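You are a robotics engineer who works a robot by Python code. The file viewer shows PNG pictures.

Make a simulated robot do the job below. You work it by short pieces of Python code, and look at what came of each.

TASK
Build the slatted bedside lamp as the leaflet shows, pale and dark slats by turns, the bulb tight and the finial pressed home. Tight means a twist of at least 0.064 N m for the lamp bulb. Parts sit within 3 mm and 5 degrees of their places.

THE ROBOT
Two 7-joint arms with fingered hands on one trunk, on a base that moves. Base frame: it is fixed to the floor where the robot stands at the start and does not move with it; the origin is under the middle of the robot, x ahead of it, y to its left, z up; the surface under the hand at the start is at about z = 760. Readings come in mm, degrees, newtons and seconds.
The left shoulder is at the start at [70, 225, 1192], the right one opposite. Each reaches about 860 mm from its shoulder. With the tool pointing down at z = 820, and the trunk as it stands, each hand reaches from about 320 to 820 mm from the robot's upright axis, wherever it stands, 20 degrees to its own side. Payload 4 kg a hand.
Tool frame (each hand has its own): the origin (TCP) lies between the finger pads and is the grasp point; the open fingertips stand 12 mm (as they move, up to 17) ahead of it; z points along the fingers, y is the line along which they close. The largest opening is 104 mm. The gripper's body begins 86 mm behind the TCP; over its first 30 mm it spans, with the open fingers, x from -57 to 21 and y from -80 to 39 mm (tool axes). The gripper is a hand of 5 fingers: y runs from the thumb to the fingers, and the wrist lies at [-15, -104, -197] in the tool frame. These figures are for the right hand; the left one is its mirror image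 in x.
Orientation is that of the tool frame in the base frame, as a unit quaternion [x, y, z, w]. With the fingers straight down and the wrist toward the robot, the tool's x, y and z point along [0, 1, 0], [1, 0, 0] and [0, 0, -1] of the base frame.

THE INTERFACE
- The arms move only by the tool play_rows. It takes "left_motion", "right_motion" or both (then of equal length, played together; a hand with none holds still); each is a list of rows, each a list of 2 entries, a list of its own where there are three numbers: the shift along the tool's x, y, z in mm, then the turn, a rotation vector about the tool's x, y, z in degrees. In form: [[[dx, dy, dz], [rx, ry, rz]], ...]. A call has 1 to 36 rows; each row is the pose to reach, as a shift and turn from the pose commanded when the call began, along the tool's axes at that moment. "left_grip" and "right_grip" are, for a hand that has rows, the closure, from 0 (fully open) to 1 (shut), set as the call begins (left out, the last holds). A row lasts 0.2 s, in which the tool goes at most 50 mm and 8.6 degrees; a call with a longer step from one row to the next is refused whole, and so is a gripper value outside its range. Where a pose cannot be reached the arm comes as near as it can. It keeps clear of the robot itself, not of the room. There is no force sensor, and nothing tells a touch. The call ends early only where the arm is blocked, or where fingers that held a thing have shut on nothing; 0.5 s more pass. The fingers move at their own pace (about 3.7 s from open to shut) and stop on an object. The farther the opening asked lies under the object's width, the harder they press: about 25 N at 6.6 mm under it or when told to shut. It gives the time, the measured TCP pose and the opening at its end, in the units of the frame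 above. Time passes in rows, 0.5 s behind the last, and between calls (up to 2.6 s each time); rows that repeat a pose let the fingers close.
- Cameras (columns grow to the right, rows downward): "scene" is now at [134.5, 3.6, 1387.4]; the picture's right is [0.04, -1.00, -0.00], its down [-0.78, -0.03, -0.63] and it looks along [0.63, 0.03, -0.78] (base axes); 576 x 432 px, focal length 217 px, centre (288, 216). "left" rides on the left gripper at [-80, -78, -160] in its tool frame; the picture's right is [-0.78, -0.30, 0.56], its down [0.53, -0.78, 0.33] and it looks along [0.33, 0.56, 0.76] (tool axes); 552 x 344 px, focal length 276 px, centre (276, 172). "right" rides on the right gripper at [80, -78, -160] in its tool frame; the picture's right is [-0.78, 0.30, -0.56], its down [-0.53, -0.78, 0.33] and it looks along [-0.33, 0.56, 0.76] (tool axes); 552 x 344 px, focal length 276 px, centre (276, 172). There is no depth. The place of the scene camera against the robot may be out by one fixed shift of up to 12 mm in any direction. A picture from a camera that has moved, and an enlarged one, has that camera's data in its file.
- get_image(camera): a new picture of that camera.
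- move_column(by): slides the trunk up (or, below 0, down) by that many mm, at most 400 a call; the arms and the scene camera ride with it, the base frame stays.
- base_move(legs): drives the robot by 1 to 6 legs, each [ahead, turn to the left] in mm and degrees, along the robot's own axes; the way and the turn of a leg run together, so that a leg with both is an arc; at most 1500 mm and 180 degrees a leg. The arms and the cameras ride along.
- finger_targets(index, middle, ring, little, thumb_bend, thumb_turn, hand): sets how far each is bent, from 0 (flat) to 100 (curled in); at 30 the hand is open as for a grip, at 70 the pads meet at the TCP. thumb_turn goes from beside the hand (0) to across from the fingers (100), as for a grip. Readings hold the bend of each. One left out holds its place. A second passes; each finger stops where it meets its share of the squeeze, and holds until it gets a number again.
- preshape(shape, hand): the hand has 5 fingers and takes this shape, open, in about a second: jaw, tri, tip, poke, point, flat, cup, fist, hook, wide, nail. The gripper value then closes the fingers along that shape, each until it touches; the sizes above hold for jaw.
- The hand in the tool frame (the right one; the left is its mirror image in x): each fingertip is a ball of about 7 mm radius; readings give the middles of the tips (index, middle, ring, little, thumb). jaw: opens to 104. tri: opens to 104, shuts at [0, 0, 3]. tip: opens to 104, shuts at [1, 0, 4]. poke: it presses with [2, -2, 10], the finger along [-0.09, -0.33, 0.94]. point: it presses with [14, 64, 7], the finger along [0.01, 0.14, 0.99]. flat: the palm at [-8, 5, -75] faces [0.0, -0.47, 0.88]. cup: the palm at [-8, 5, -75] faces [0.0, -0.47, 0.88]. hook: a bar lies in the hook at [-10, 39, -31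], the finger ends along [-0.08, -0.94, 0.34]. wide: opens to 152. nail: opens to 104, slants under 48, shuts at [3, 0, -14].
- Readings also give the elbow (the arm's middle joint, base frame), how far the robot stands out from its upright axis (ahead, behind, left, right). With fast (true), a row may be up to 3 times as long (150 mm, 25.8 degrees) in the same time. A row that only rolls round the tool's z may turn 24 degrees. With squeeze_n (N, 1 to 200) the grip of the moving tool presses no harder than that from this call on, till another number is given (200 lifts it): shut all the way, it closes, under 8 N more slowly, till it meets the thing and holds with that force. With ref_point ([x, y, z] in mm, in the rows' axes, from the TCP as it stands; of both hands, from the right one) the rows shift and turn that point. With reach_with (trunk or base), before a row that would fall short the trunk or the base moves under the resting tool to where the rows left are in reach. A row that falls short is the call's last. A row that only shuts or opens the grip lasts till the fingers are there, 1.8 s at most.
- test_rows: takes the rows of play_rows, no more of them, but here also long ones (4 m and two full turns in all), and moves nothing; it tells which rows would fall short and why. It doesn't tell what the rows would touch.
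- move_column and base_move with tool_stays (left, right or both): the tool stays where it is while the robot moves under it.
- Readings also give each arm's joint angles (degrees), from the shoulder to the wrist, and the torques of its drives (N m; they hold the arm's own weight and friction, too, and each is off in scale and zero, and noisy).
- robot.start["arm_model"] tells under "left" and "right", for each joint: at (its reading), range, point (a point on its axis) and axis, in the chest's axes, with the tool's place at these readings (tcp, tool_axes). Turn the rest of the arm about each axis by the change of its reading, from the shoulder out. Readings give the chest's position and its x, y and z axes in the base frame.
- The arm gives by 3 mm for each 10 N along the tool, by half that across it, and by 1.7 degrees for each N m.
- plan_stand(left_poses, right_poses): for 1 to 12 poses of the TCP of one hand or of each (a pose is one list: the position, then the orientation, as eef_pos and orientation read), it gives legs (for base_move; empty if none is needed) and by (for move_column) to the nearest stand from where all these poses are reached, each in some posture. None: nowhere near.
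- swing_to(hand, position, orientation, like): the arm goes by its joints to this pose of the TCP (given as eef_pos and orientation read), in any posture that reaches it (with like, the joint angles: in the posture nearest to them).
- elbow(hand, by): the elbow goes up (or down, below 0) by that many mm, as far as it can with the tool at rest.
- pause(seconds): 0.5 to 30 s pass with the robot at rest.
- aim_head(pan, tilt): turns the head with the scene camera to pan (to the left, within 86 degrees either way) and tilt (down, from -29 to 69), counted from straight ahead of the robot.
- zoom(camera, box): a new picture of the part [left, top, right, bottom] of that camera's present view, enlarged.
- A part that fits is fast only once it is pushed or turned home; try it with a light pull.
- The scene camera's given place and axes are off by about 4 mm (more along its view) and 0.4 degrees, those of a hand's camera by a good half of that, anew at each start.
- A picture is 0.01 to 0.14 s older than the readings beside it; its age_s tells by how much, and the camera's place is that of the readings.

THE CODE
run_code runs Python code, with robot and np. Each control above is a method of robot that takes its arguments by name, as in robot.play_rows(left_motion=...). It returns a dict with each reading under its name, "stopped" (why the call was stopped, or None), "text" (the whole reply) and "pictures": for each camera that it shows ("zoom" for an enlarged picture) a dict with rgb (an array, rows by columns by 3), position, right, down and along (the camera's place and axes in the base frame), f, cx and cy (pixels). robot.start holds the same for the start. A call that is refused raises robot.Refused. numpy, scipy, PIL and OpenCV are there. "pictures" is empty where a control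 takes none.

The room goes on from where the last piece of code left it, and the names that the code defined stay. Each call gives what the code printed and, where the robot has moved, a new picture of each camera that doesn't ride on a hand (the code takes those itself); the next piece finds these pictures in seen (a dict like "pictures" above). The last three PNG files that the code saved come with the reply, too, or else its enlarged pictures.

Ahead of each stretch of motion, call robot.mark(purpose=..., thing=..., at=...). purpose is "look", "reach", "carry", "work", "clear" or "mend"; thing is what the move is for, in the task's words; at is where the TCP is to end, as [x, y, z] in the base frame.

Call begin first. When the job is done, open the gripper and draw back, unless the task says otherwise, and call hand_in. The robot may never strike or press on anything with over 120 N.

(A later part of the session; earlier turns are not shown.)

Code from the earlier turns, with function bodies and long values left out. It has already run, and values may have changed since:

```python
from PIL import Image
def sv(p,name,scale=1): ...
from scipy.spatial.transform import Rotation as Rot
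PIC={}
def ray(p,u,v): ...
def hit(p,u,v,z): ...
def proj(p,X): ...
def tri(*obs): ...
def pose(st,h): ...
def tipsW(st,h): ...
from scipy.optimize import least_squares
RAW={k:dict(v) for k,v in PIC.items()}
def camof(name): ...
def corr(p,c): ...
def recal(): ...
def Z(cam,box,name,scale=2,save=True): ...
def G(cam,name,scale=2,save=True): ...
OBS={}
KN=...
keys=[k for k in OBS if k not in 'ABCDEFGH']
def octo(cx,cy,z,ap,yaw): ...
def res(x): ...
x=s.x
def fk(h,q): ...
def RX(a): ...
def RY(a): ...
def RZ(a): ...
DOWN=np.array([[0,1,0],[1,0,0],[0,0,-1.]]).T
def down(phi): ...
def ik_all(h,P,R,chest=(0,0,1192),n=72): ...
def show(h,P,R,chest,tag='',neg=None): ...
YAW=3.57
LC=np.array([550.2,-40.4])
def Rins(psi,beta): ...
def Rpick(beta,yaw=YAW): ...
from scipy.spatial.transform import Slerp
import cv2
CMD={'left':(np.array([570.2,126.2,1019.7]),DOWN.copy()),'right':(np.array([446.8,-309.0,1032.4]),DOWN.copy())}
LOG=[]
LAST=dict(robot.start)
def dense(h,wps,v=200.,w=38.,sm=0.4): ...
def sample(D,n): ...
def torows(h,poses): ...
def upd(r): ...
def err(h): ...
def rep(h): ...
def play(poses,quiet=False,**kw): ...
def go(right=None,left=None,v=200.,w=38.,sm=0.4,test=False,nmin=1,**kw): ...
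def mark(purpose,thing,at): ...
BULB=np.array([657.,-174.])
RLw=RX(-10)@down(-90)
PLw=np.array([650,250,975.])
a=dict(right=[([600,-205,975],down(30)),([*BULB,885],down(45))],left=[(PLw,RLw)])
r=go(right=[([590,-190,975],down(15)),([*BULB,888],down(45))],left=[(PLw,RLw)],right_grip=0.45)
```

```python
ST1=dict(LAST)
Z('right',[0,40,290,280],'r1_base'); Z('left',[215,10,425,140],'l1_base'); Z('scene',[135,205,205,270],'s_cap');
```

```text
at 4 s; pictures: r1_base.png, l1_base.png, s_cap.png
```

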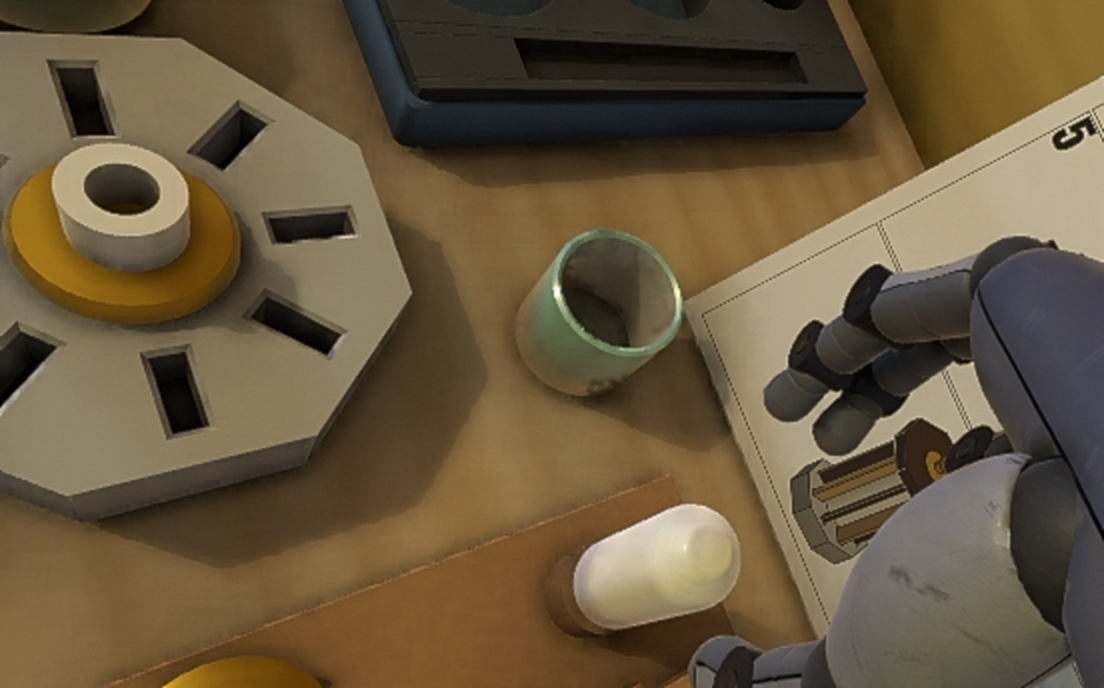

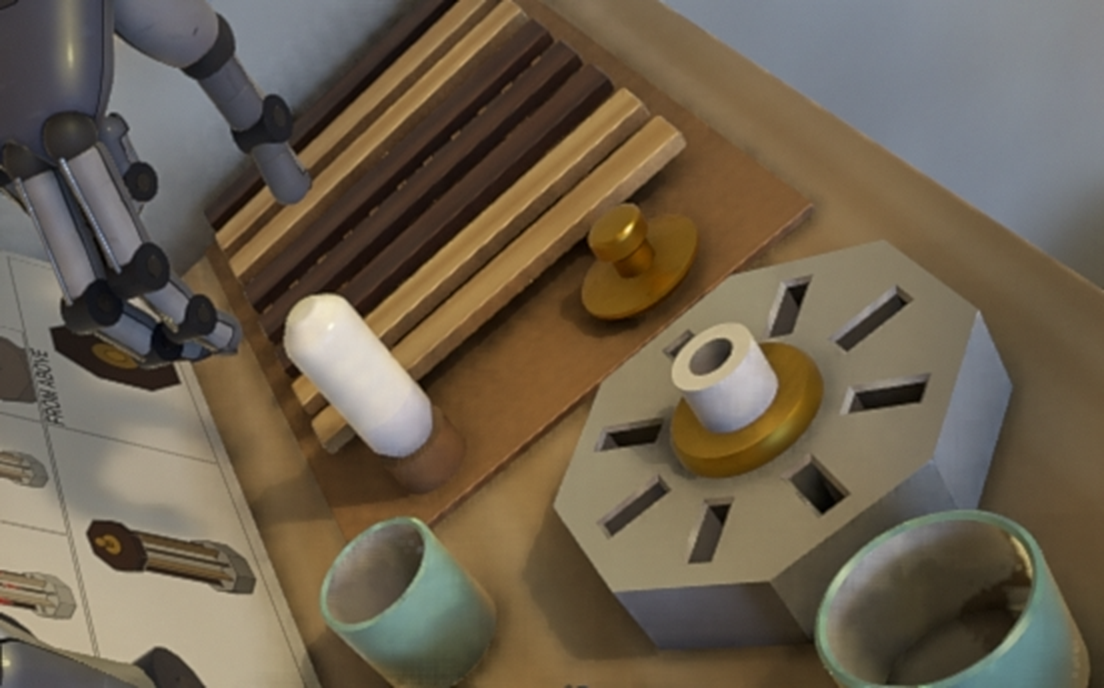

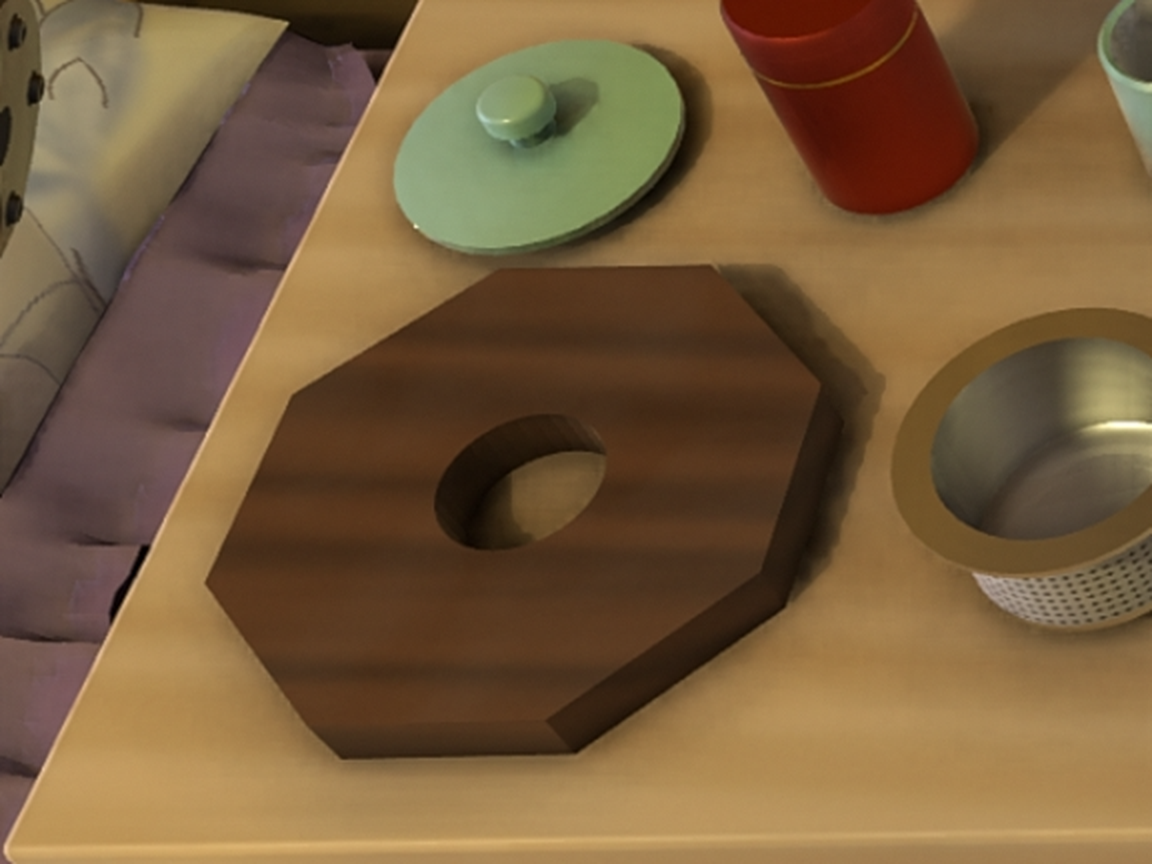

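```python
for k,v in dict(H=(183,38),A=(358,143),B=(411,292),C=(316,437),D=(68,496),O=(121,187),mfl=(671,475)).items(): OBS[k].append(('r1_base',*v))
for k,v in dict(B=(555,503),A=(613,592),H=(770,581),G=(932,461),F=(978,310),E=(884,240),O=(711,356),mnl=(811,205)).items(): OBS[k].append(('l1_base',*v))
t1=tipsW(ST1,'right')
KN+=[('r1_base',789,398,t1[0]),('r1_base',837,431,t1[1]),('l1_base',292,184,t1[4]),('s1',363,446,t1[0]),('s1',551,543,t1[4])]
GRP={'r_base':0,'r_slats':0,'l_base':1,'r1_base':2,'l1_base':3}
names=sorted({o[0] for k in OBS for o in OBS[k]}|{k[0] for k in KN})
def res(x):
    c={'scene':x[0:6],'right':x[6:12],'left':x[12:18]}; nz=x[-24:].reshape(4,6)
    P0={k:corr(RAW[k],c[camof(k)]) for k in names}
    P={k:(corr(RAW[k],c[camof(k)]+nz[GRP[k]]) if k in GRP else P0[k]) for k in names}
    X=octo(*x[18:23]); zs=x[23]
    for i,k in enumerate(keys): X[k]=x[24+3*i:27+3*i]
    r=[]
    for k in OBS:
        for n,u,v in OBS[k]: r+=list((proj(P[n],X[k])-[u,v])/1.5)
        if k[0]=='s': r.append((X[k][2]-zs)/0.2)
    r.append((X['mfl'][2]-X['mnl'][2])/0.2)
    r+=list((X['O'][:2]-x[18:20])/0.2)
    for n,u,v,W in KN:
        d=np.linalg.norm(W-P0[n]['position']); r+=list((proj(P0[n],W)-[u,v])/(P0[n]['f']*2/d*1.0))
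    r+=list(c['scene']/[7,7,9,.4,.4,.4])+list(c['right']/[2,2,3,.25,.25,.25])+list(c['left']/[2,2,3,.25,.25,.25])+list((nz/[.5,.5,.5,.08,.08,.08]).ravel())
    return np.array(r)
s=least_squares(res,np.r_[x,np.zeros(24)]); xb=s.x
sd=np.sqrt(np.diag(np.linalg.inv(s.jac.T@s.jac)))
print(s.cost,len(s.fun)); print(xb[:18].reshape(3,6)); print(sd[:18].reshape(3,6)); print(xb[18:24],sd[18:24]); print(xb[-24:].reshape(4,6))
for i,k in enumerate(keys): print(k,xb[24+3*i:27+3*i])
CAL={'scene':xb[0:6].copy(),'right':xb[6:12].copy(),'left':xb[12:18].copy()}; recal()
print('bulb top',tri(('s_bulb',536,112),('r1_base',712,550),('l1_base',303,318)))
print('base bottom',tri(('s_base',178,676),('l1_base',975,520)),tri(('s_base',396,857),('l1_base',1012,386)))
def circ(c,r,R=np.eye(3),n=48):
    a=np.linspace(0,2*np.pi,n+1); return np.array(c)+np.stack([r*np.cos(a),r*np.sin(a),0*a],1)@R.T
def over(name,polys,out=None,col=(255,0,0),crop=None):
    p=PIC[name]; s=p['scale']; im=cv2.resize(np.asarray(p['rgb']).astype(np.uint8),None,fx=s,fy=s,interpolation=cv2.INTER_CUBIC)
    for P in polys:
        uv=proj(p,np.array(P))-0.5; cv2.polylines(im,[np.round(uv*16).astype(np.int32)],False,col,1,cv2.LINE_AA,4)
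    if crop: im=im[crop[1]:crop[3],crop[0]:crop[2]]
    if out is not False: Image.fromarray(im).save(out or name+'_o.png')
    return im
```

```text
56.08303891305741 221
[[ 3.56  5.2  10.31  0.43  0.12 -0.06]
 [-1.77 -1.45 -2.95 -0.07  0.12 -0.05]
 [-2.89 -0.92  3.34 -0.13 -0.06  0.08]]
[[1.51 1.19 0.72 0.1  0.13 0.08]
 [0.67 0.67 0.82 0.14 0.14 0.11]
 [0.71 0.72 0.89 0.11 0.12 0.11]]
[548.42 -41.28 793.06  66.05   3.45 782.3 ] [0.52 0.37 0.84 0.12 0.1  1.21]
[[ 0.19  0.46 -0.2  -0.05  0.07 -0.01]
 [ 0.13 -0.17  0.13  0.03  0.01 -0.01]
 [-0.4  -0.06 -0.14 -0.   -0.06  0.  ]
 [ 0.1   0.22 -0.1  -0.07  0.04  0.03]]
O [548.3  -41.16 821.66]
s1nl [ 502.72 -223.49  782.25]
s1nr [ 505.08 -245.45  782.27]
s1fl [ 690.88 -212.61  782.32]
s1fr [ 693.1  -232.74  782.31]
s2nl [ 505.77 -261.11  782.3 ]
s2nr [ 507.57 -282.66  782.31]
s2fl [ 693.48 -250.11  782.35]
s2fr [ 695.17 -270.57  782.31]
s6nl [ 515.22 -410.49  782.3 ]
s6nr [ 517.31 -432.72  782.28]
s7nl [ 518.27 -448.09  782.31]
s7nr [ 519.65 -470.25  782.31]
mfl [ 701.78 -142.38  762.2 ]
mnl [ 483.65 -156.55  762.23]
bulb top (array([ 655.87, -174.73,  853.26]), [1.3, 1.0, 0.5])
base bottom (array([514.46,  22.4 , 762.92]), [0.1, 0.1]) (array([480.63, -18.21, 760.5 ]), [0.2, 0.2])
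at 4 s; pictures: none, as the robot has not moved
```

```python
LC=np.array([548.35,-41.2]); ZB=793.0; YAW=3.45
BULB=np.array([655.9,-174.7])
pol=[circ([*BULB,z],r) for z,r in ((853.3,6),(842,14),(788,14),(762,15),(778,15))]
ims=[over('s_bulb',pol,False,crop=(380,60,640,430)),over('r1_base',pol,False,crop=(510,318,770,688)),over('l1_base',pol,False,crop=(250,200,510,570))]
Image.fromarray(np.hstack(ims)).resize((1560,740),Image.LANCZOS).save('o.png')
```

```text
at 4 s; pictures: o.png
```

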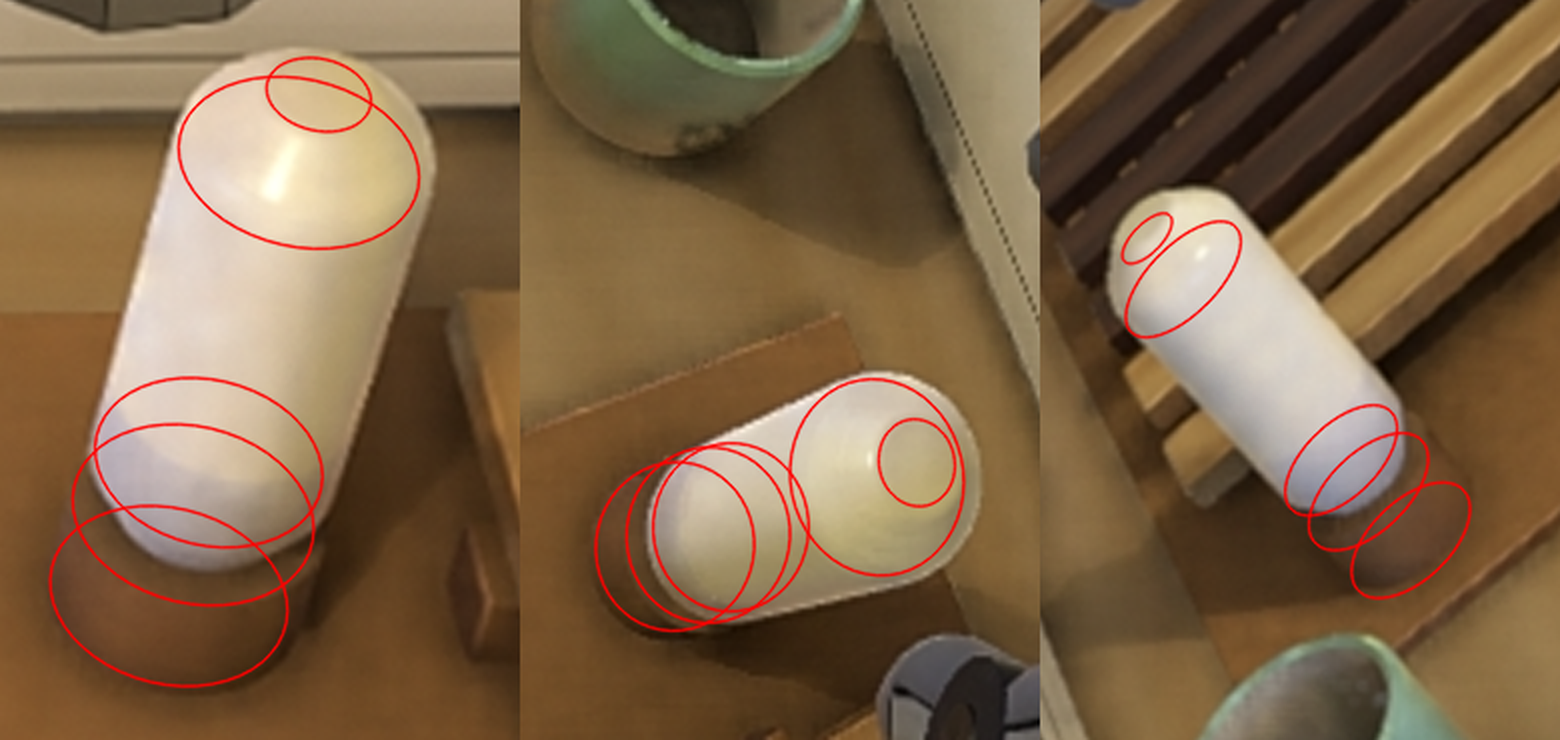

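```python
BULB=np.array([656.2,-175.0]); R=down(45)
P=np.r_[BULB,834]-0.87*R[:,1]+0.4*R[:,0]+[0.9,0.3,0]
mark('reach','bulb',P)
r=go(right=[(P,R)],v=120,right_grip=0.55)
def hold(h,n,**kw): return play({h:[CMD[h]]*n},**kw)
r=hold('right',1,right_grip=1.0,squeeze_n=8)
print(r['right_fingertips'],r['right_bend'])
Z('right',[180,130,380,300],'r2');Z('left',[215,10,425,140],'l2');
```

```text
right t 5.8 pos [656.4, -175.4, 833.6] err [ 0.2  -0.37 -0.4 ] [-0.11  0.04 -0.03] w 46.7 
  q [46.2, 25.5, -36.2, 70.1, 58.0, -66.0, -25.9] elbow [300.5, -357.9, 995.8] chest 1192.3 out 435.0 
  tq [18.47, 3.5, 4.4, 4.89, 0.1, 0.76, 0.12]
right t 7.7 pos [656.3, -175.4, 833.9] err [ 0.1  -0.37 -0.1 ] [-0.11  0.04 -0.03] w 22.9 
  q [46.2, 25.6, -36.2, 70.1, 57.9, -66.0, -25.8] elbow [300.5, -357.9, 995.8] chest 1192.3 out 435.0 
  tq [18.64, 3.36, 4.46, 4.7, 0.21, 0.69, 0.08]
[[8.8, 17.6, 3.8], [-8.8, 17.1, 2.7], [-24.8, -6.8, -61.2], [-36.5, -6.9, -66.5], [0.0, -19.4, 2.6]] [62.0, 63.0, 99.0, 100.0, 60.0, 100.0]
at 8 s; pictures: scene, r2.png, l2.png
```

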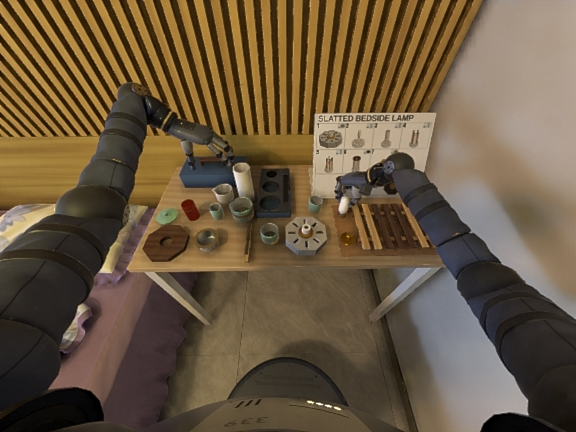

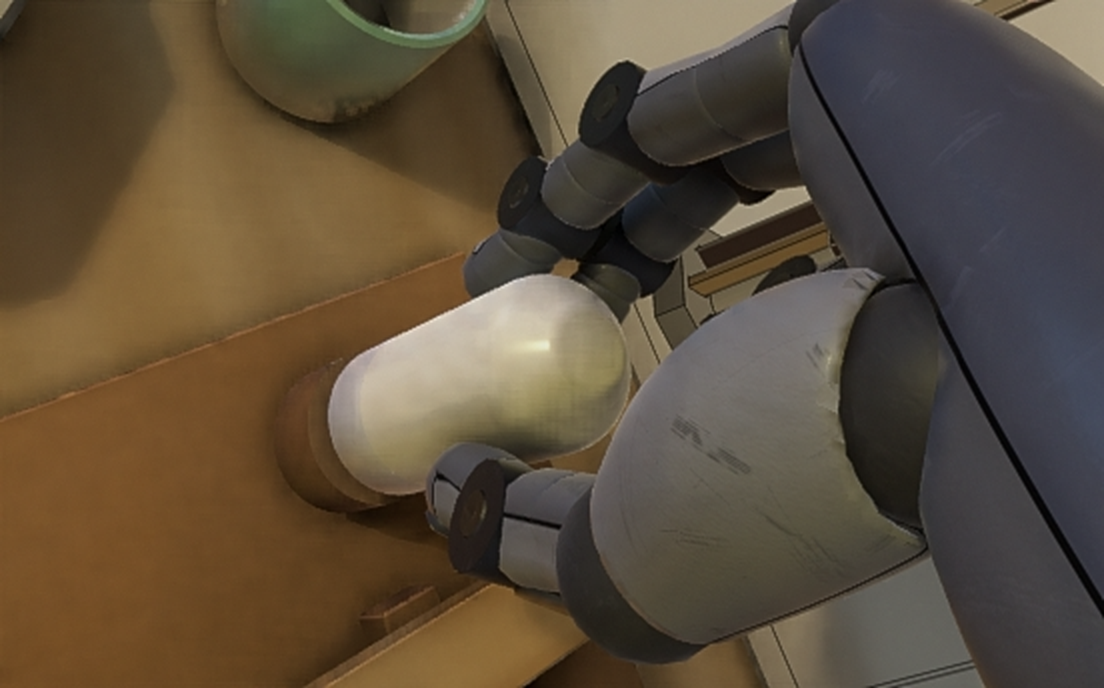

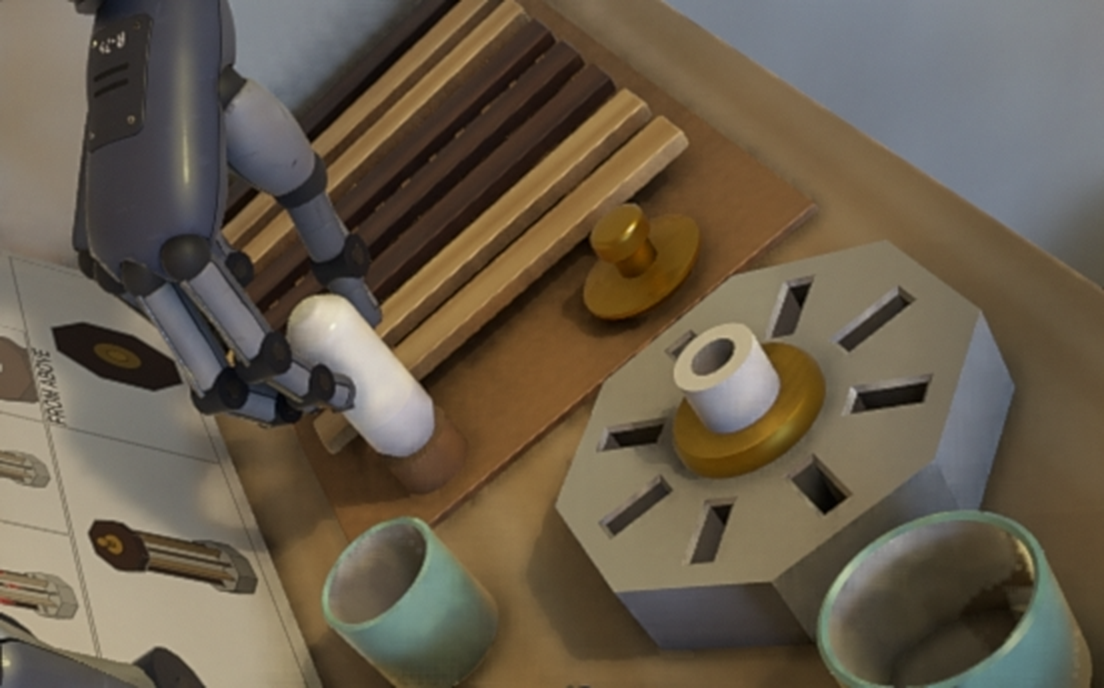

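```python
R=down(125); BOFF=np.array([0,0.5,0])
P=np.r_[LC,901]-R@BOFF+[0.5,0.3,0]
a=dict(right=[(CMD['right'][0]+[0,0,45],None,120),(CMD['right'][0]+[-20,25,78],down(52)),(P+[0,0,10],R),(P,R,60)])
go(test=True,**a)
mark('carry','bulb',P)
r=go(**a); print(r['right_fingertips'])
def ZP(cam,X,size,name,save=True):
    p=G(cam,cam[0]+'_tmp',1,False); uv=proj(p,X); d=(np.array(X)-p['position'])@p['along']; hh=size/2*p['f']/d
    H,W=p['rgb'].shape[:2]; hh=max(hh,H/2/8); ww=hh*W/H
    if d<0 or not(-ww<uv[0]<W+ww and -hh<uv[1]<H+hh): print(name,'out of view',uv); return None
    u=np.clip(uv[0],ww,W-ww); v=np.clip(uv[1],hh,H-hh)
    return Z(cam,[max(0,u-ww),max(0,v-hh),min(W,u+ww),min(H,v+hh)],name,save=save)
for c in ('scene','left','right'): ZP(c,[*LC,860],150,c[0]+'3')
```

```text
16 every row is in reach
right fingertips at the last pose, as now bent (base frame): [[531.0, -31.0, 897.0], [546.0, -22.0, 898.0], [573.0, -32.0, 962.0], [582.0, -26.0, 968.0], [560.0, -57.0, 898.0]]
right t 11.3 pos [549.0, -39.5, 901.6] err [-0.14  1.81  0.6 ] [ 0.03 -0.11 -0.31] w 22.6 
  q [61.6, 12.6, -50.7, 62.1, 87.2, -99.0, -82.4] elbow [362.9, -276.9, 1046.0] chest 1191.3 out 363.0 
  tq [19.52, 0.25, 4.68, 3.28, 0.57, 0.17, 0.04]
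[[9.9, 17.1, 4.4], [-8.1, 17.1, 2.6], [-24.9, -4.2, -66.2], [-36.8, -4.9, -70.4], [0.0, -19.4, 2.6]]
at 11 s; pictures: scene, s3.png, l3.png, r3.png
```

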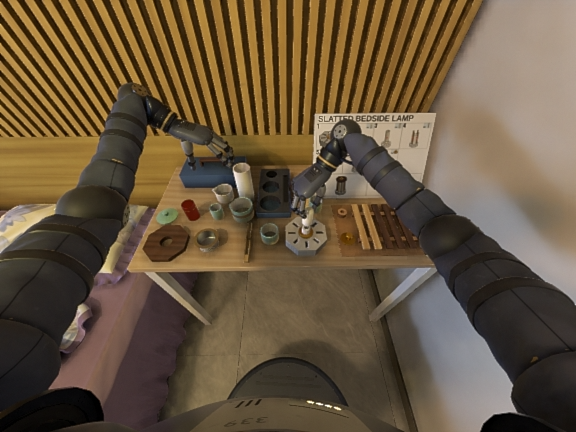

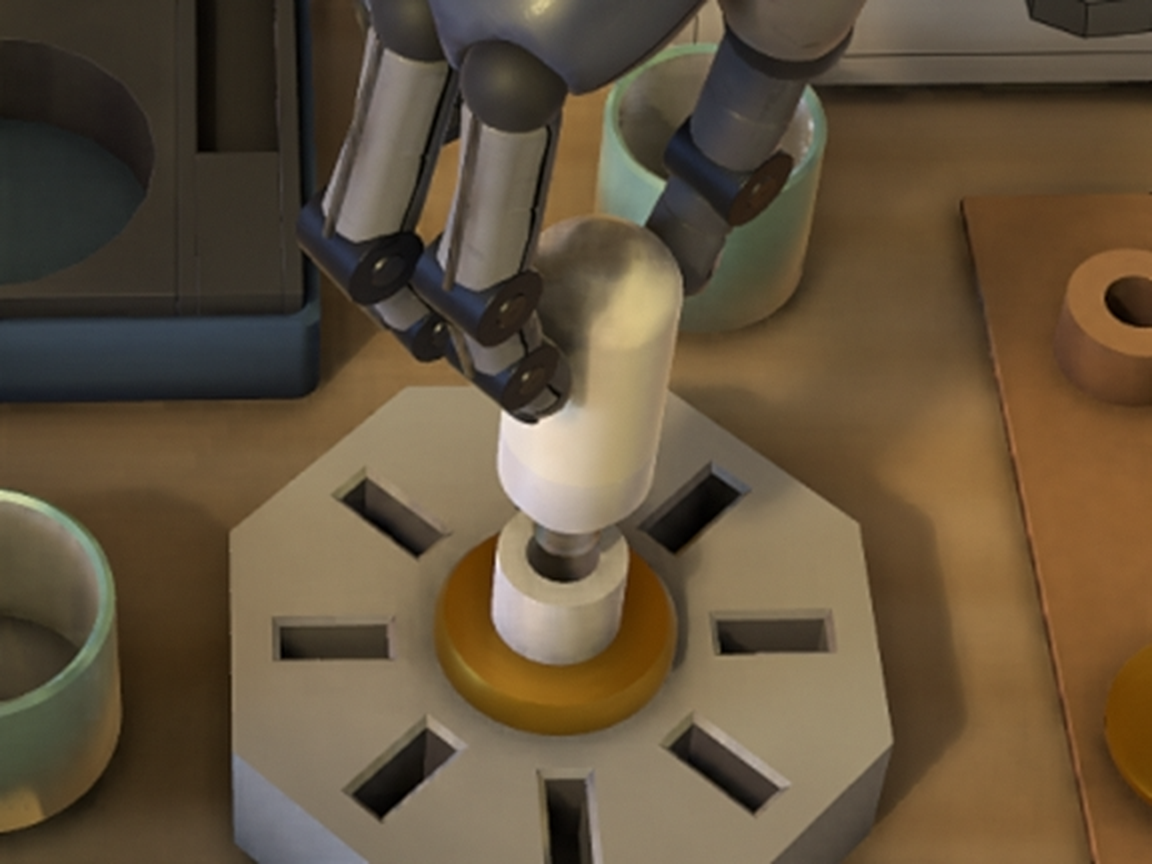

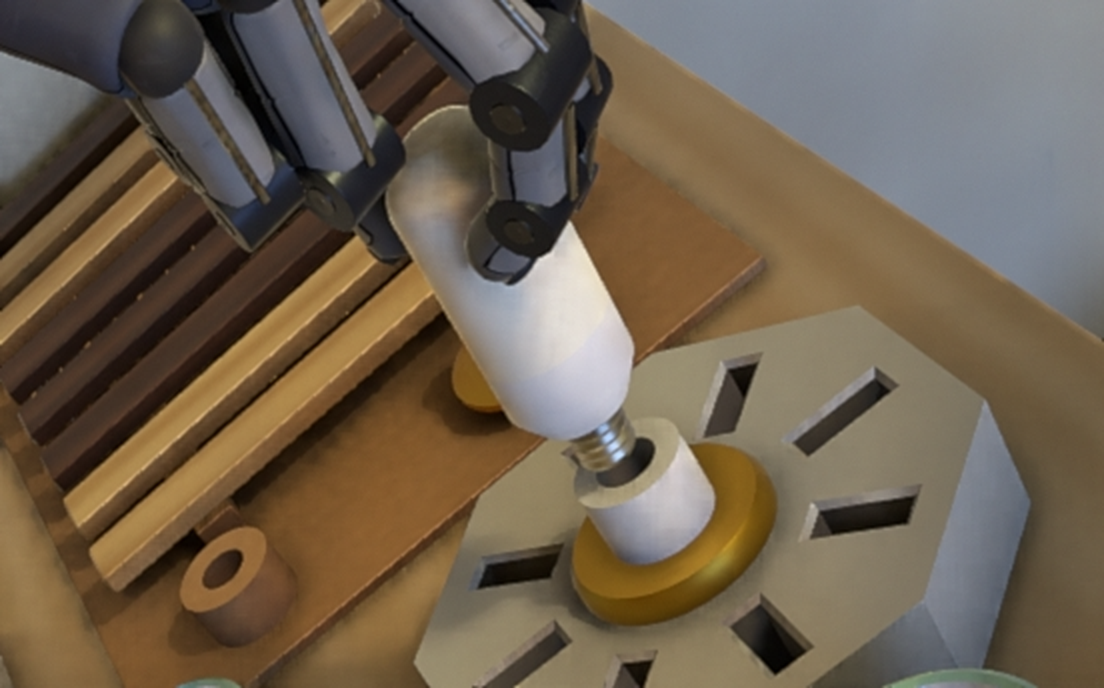

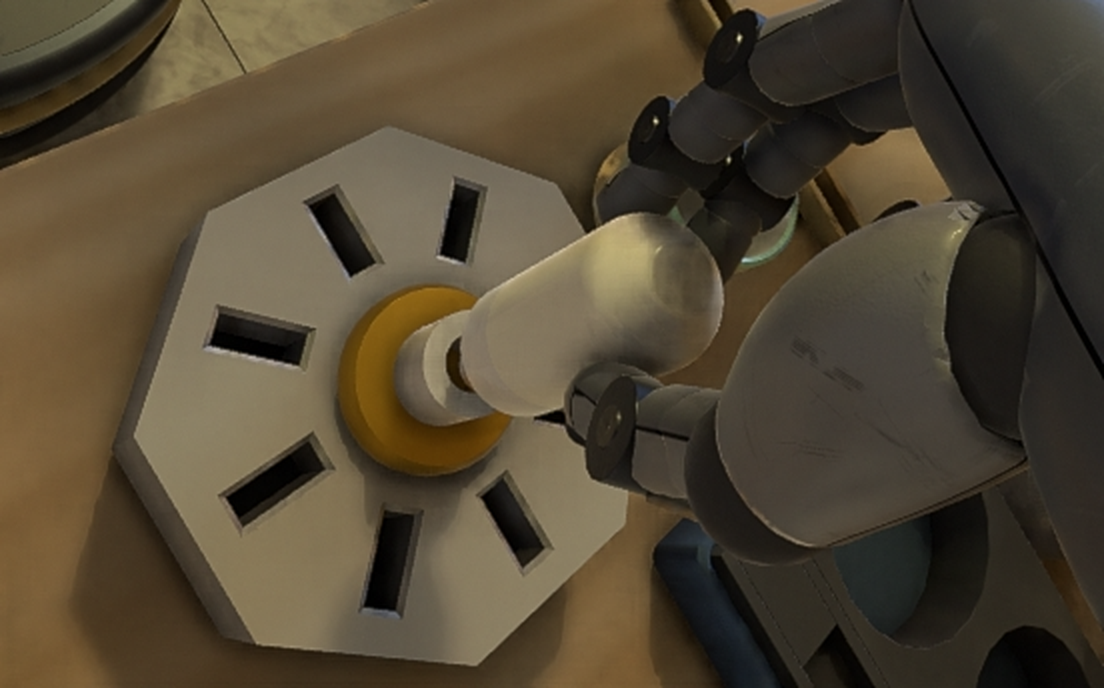

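```python
pol=[circ([*LC,z],r) for z,r in ((821.7,13),(821.7,7.3),(829.5,6.5),(858,15),(912,15),(800,24.5))]
ims=[over('s3',pol,False,crop=(400,160,740,760)),over('l3',pol,False,crop=(370,60,800,660)),over('r3',pol,False,crop=(320,40,750,640))]
Image.fromarray(np.hstack(ims)).resize((1800,900),Image.LANCZOS).save('o.png')
def loc(X): return RZ(-YAW)@(np.array(X)-[*LC,0])
for uv in ((220,426),(355,420),(355,469),(221,471),(711,417),(850,414),(853,462),(716,464),(518,595),(581,594),(590,714),(527,715),(487,197),(545,196)): print(loc(hit('s_base',*uv,ZB)))
for uv in ((216,305),(316,329),(306,371),(204,346),(384,507),(423,510),(402,618),(360,615)): print(RZ(45)@loc(hit('r3',*uv,ZB)))
```

```text
[  4.5  57.3 793. ]
[  5.48  32.61 793.  ]
[ -5.36  33.04 793.  ]
[ -5.44  57.29 793.  ]
[  5.19 -32.51 793.  ]
[  5.48 -58.02 793.  ]
[ -5.17 -57.29 793.  ]
[ -5.24 -32.41 793.  ]
[-32.73   5.3  793.  ]
[-32.69  -5.84 793.  ]
[-57.18  -5.54 793.  ]
[-57.22   5.35 793.  ]
[ 57.24   5.34 793.  ]
[ 57.32  -5.76 793.  ]
[ -6.59 -58.81 793.  ]
[ -6.68 -33.87 793.  ]
[  4.01 -33.59 793.  ]
[  3.51 -58.62 793.  ]
[ 32.1   -6.17 793.  ]
[ 31.27   4.13 793.  ]
[ 56.15   4.28 793.  ]
[ 56.55  -6.32 793.  ]
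at 11 s; pictures: o.png
```

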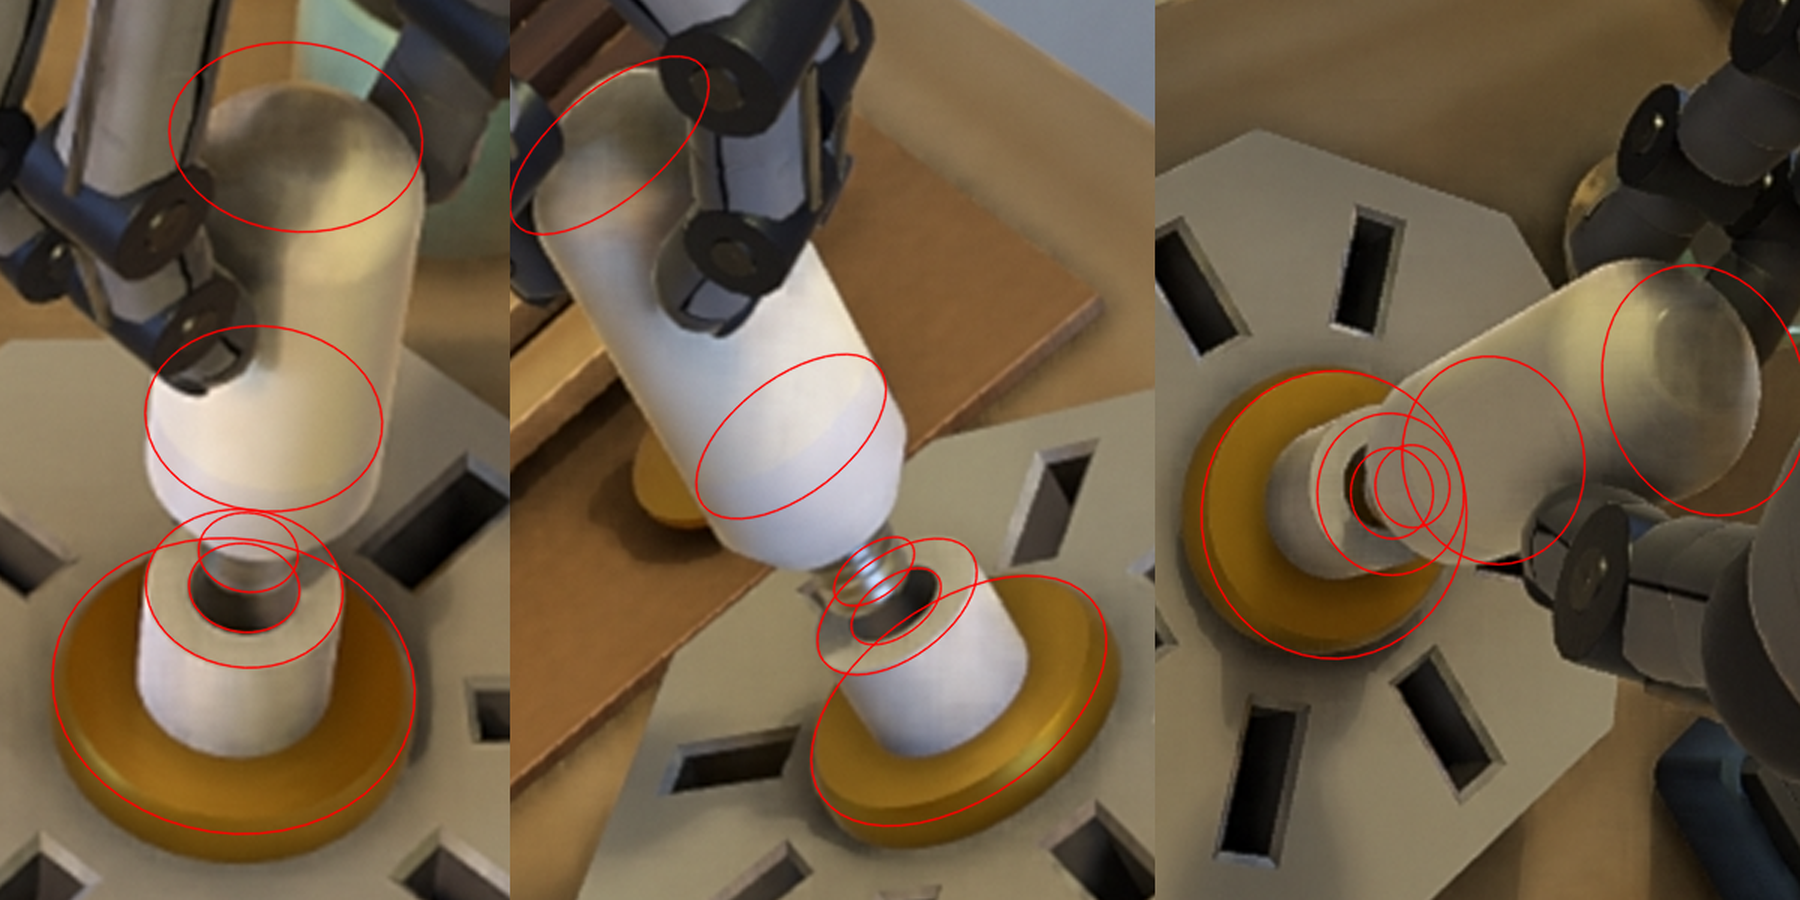

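```python
P=CMD['right'][0]+[0.2,0,-13]
mark('carry','bulb',P)
r=go(right=[(P,None)],v=25); print(r['right_fingertips'])
def three(X,size,tag,cams=('scene','left','right')):
    for c in cams: ZP(c,X,size,c[0]+tag,False)
def mont(ims,name='o.png',H=800):
    out=[cv2.resize(i,(int(i.shape[1]*H/i.shape[0]),H),interpolation=cv2.INTER_CUBIC) for i in ims]; Image.fromarray(np.hstack(out)).save(name)
def bulbview(tag,dz):
    three([*LC,860],150,tag)
    pol=[circ([*LC,z],r) for z,r in ((821.7,13),(852+dz,15),(906+dz,15))]
    mont([over('s'+tag,pol,False,crop=(200,160,920,860)),over('l'+tag,pol,False,crop=(370,60,800,660)),over('r'+tag,pol,False,crop=(320,40,750,640))],H=700)
bulbview('4',-13)
```

```text
right t 12.6 pos [549.7, -38.2, 889.1] err [0.36 3.11 1.1 ] [ 0.14 -0.07  0.28] w 21.2 
  q [60.9, 12.2, -51.0, 61.0, 86.6, -98.4, -84.1] elbow [361.5, -277.9, 1043.8] chest 1191.4 out 361.0 
  tq [16.92, 0.87, 3.06, 2.39, 0.2, -0.53, 0.15]
[[8.7, 16.7, 3.9], [-8.9, 15.9, 4.5], [-24.9, -4.2, -66.2], [-36.8, -4.9, -70.4], [-0.6, -20.3, 3.1]]
at 13 s; pictures: scene, o.png
```

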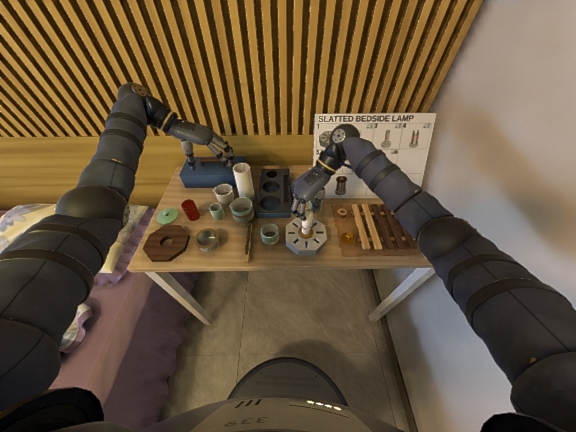

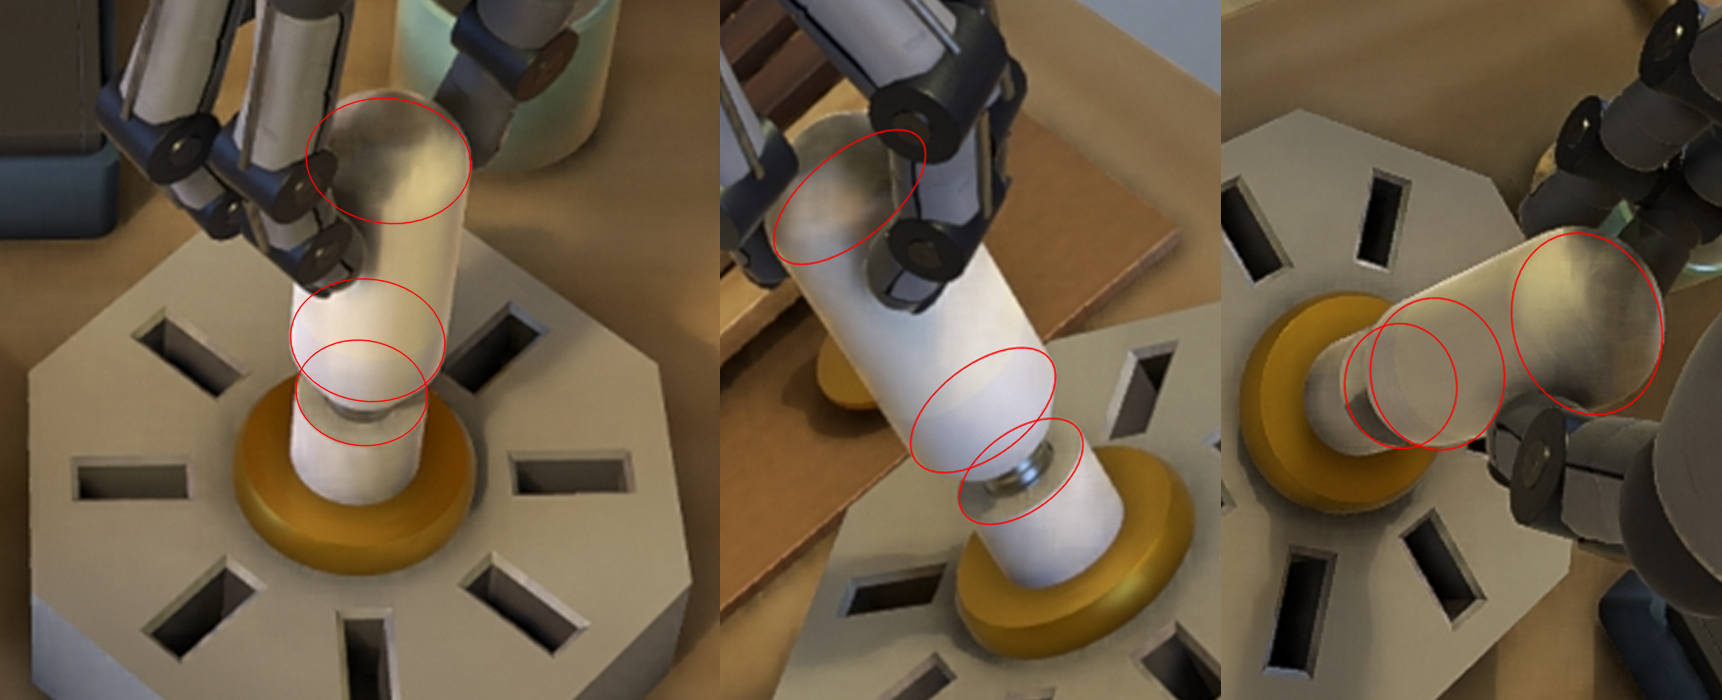

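```python
TQ=[]
def upd(r):
    LAST.update({k:v for k,v in r.items() if k!='pictures'}); TQ.append(dict(LAST)); return r
TQ.append(dict(LAST))
def screw(ph0,ph1,dz,step=12,**kw):
    p0=CMD['right'][0].copy(); n=int(np.ceil(abs(ph1-ph0)/step))+1
    w=np.ones(n); w[0]=w[-1]=0.5; s=np.cumsum(w)/w.sum()
    return play({'right':[(p0+[0,0,dz*a],down(ph0+(ph1-ph0)*a)) for a in s]},**kw)
mark('work','bulb',CMD['right'][0])
try: r=screw(125,-35,-1.0)
except robot.Refused as e: print(e)
print(LAST['right_fingertips'])
bulbview('5',-13)
```

```text
right t 16.0 pos [548.7, -41.3, 889.2] err [-0.64  0.01  2.2 ] [ 0.05 -0.1   0.03] w 19.9 
  q [42.7, 4.1, -50.4, 95.3, -2.5, -114.5, 76.6] elbow [302.6, -233.5, 959.3] chest 1192.8 out 308.0 
  tq [14.04, -2.29, 2.61, 3.51, -0.32, 1.03, 0.22]
[[8.1, 17.2, 4.1], [-8.9, 15.9, 4.5], [-24.9, -4.2, -66.2], [-36.8, -4.9, -70.4], [-0.6, -20.3, 3.1]]
at 16 s; pictures: scene, o.png
```

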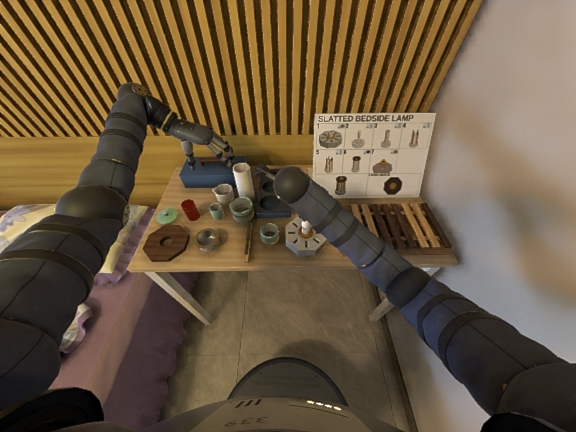

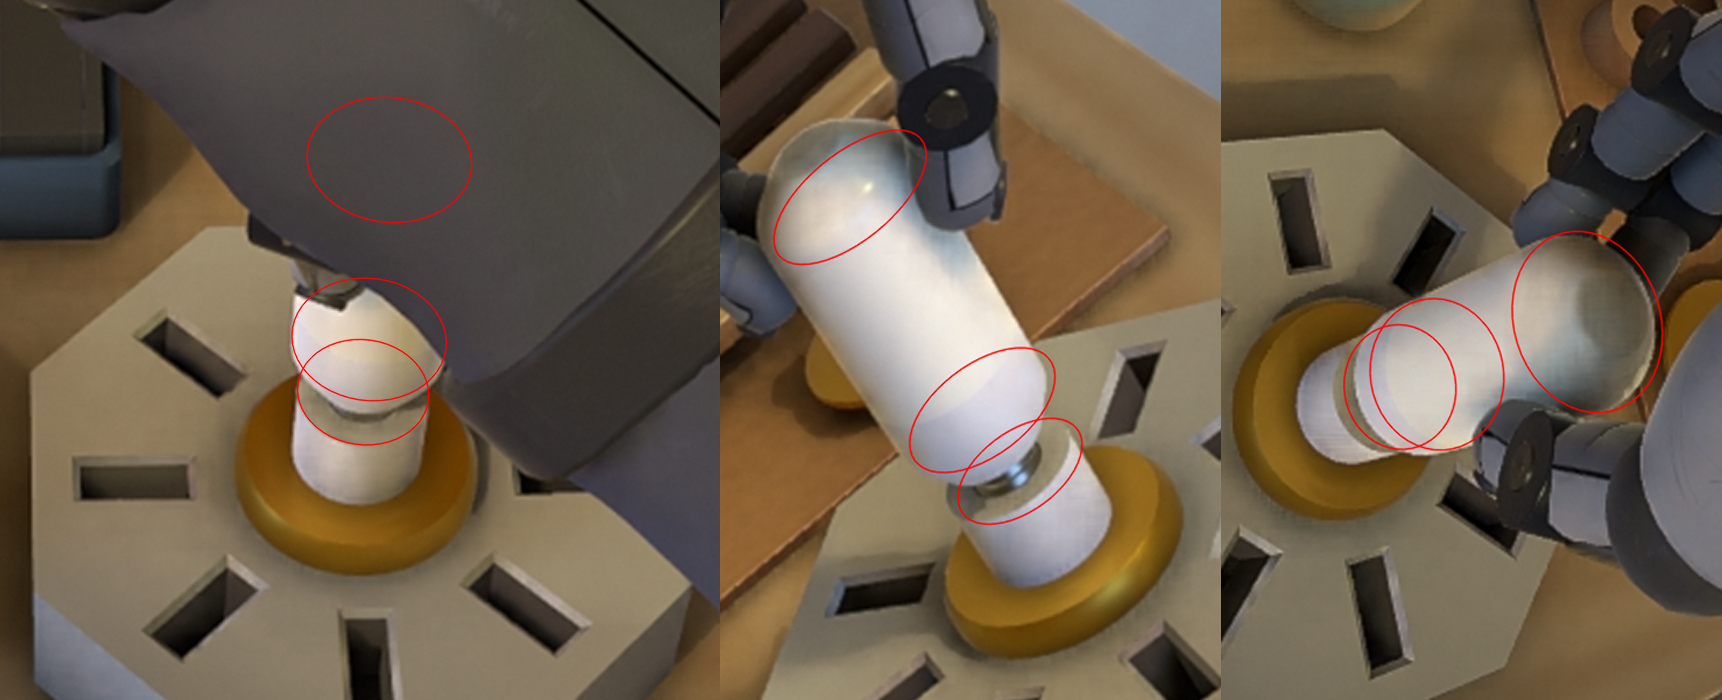

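```python
def gimg(n):
    g=cv2.GaussianBlur(np.asarray(PIC[n]['rgb']).astype(np.float32),(0,0),0.8)
    m=np.sqrt((cv2.Sobel(g,cv2.CV_32F,1,0)**2+cv2.Sobel(g,cv2.CV_32F,0,1)**2).sum(2)); return np.sqrt(m)
def shift(a,b,box,s=14):
    A=gimg(a);B=gimg(b); l,t,r_,bt=[int(v/2) for v in box]
    m=cv2.matchTemplate(B[t-s:bt+s,l-s:r_+s],A[t:bt,l:r_],cv2.TM_CCOEFF_NORMED); y,x=np.unravel_index(m.argmax(),m.shape)
    f=lambda a,b,c:0.5*(a-c)/(a-2*b+c)
    return np.array([x-s+f(*m[y,x-1:x+2]),y-s+f(*m[y-1:y+2,x])])*2,m.max()
def bulbdz(a,b):
    s0,q0=shift(a,b,(690,330,940,560)); s1,q1=shift(a,b,(490,380,660,468))
    J=np.array([proj(a,[LC[0]+1,LC[1],835])-proj(a,[*LC,835]),proj(a,[*LC,836])-proj(a,[*LC,835])]).T
    print('base',s0,round(q0,2),'bulb',s1,round(q1,2),'dx,dz',np.linalg.solve(J,s1-s0))
bulbdz('l4','l5')
mont([over(n,[],False,crop=(450,330,800,640)) for n in ('l3','l4','l5')],H=560)
```

```text
base [-10.47  -0.33] 0.98 bulb [-8.33  2.39] 0.88 dx,dz [-0.08 -0.95]
at 16 s; pictures: o.png
```

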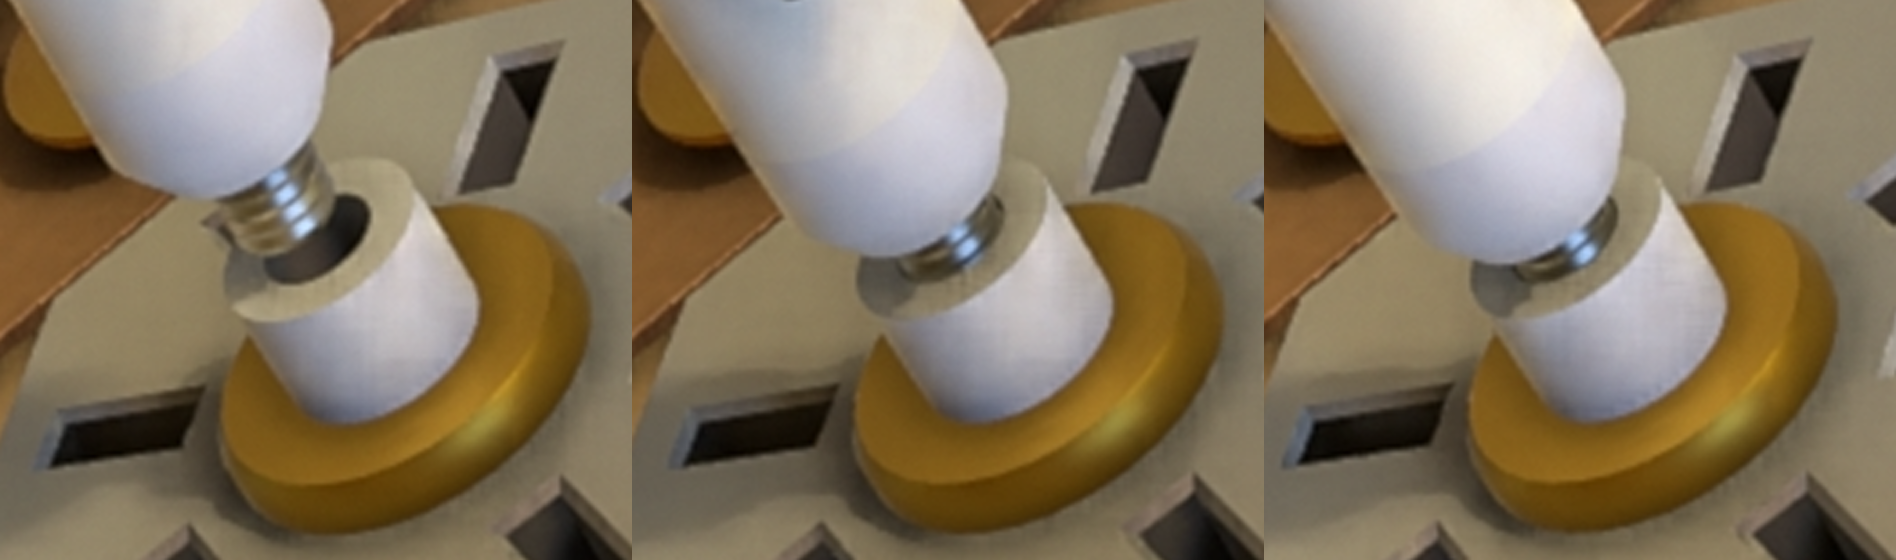

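```python
mark('work','bulb',CMD['right'][0])
r=hold('right',1,right_grip=0.6)
r=upd(robot.move_column(by=70,tool_stays='both')); print(r['stopped']); rep('right'); rep('left')
r=screw(-35,130,0,step=22)
bulbview('6',-14); bulbdz('l5','l6')
ps=[(CMD['right'][0],down(a)) for a in np.arange(120,-101,-10)]
print(robot.test_rows(right_motion=torows('right',ps))['text'])
```

```text
right t 17.5 pos [549.4, -40.6, 887.2] err [0.06 0.71 0.2 ] [ 0.15 -0.05  0.03] w 43.3 
  q [42.6, 4.1, -50.5, 95.1, -2.5, -114.2, 76.8] elbow [302.1, -234.5, 955.2] chest 1192.4 out 308.0 
  tq [16.13, -1.65, 3.25, 4.26, -0.81, 0.16, 0.08]
None
right t 19.1 pos [549.4, -40.5, 886.7] err [ 0.06  0.81 -0.3 ] [ 0.15 -0.05  0.03] w 43.3 
  q [37.7, 5.3, -53.6, 89.4, -4.4, -104.7, 81.0] elbow [280.2, -241.7, 1004.8] chest 1262.5 out 309.0 
  tq [15.3, -1.69, 3.19, 4.97, -0.84, 0.06, 0.03]
left t 19.1 pos [651.7, 250.1, 974.2] err [ 1.7  0.1 -0.8] [-0.33 -0.1   0.12] w 103.6 
  q [64.4, 20.1, -17.5, 31.3, 71.8, -99.1, -92.5] elbow [359.1, 332.9, 1144.2] chest 1262.5 out 309.0 
  tq [19.48, 1.68, 2.61, 6.34, 1.05, -0.16, 0.1]
right t 21.5 pos [549.4, -40.8, 887.7] err [0.06 0.51 0.7 ] [ 0.15 -0.07  0.13] w 43.4 
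  q [62.0, 10.9, -64.7, 50.1, 93.8, -90.6, -97.2] elbow [362.3, -270.4, 1116.7] chest 1262.1 out 350.0 
  tq [20.26, -0.1, 4.23, 2.46, 0.55, -0.19, 0.04]
base [4.35 0.16] 0.97 bulb [ 4.15 -0.06] 0.94 dx,dz [0.01 0.08]
right hand would fall short: row 19, 20, 21, 22, 23 (row 19: joint 7 at its end (1 is at the shoulder); short by 2.0 mm and 94.0 degrees; another posture of the arm reaches the last pose; with reach_with the robot looks for a place from which the rows are in reach)
right fingertips at the last pose, as now bent (base frame): [[553.0, -70.0, 883.0], [536.0, -67.0, 883.0], [526.0, -30.0, 942.0], [515.0, -27.0, 949.0], [554.0, -12.0, 884.0]]
at 21 s; pictures: scene, o.png
```

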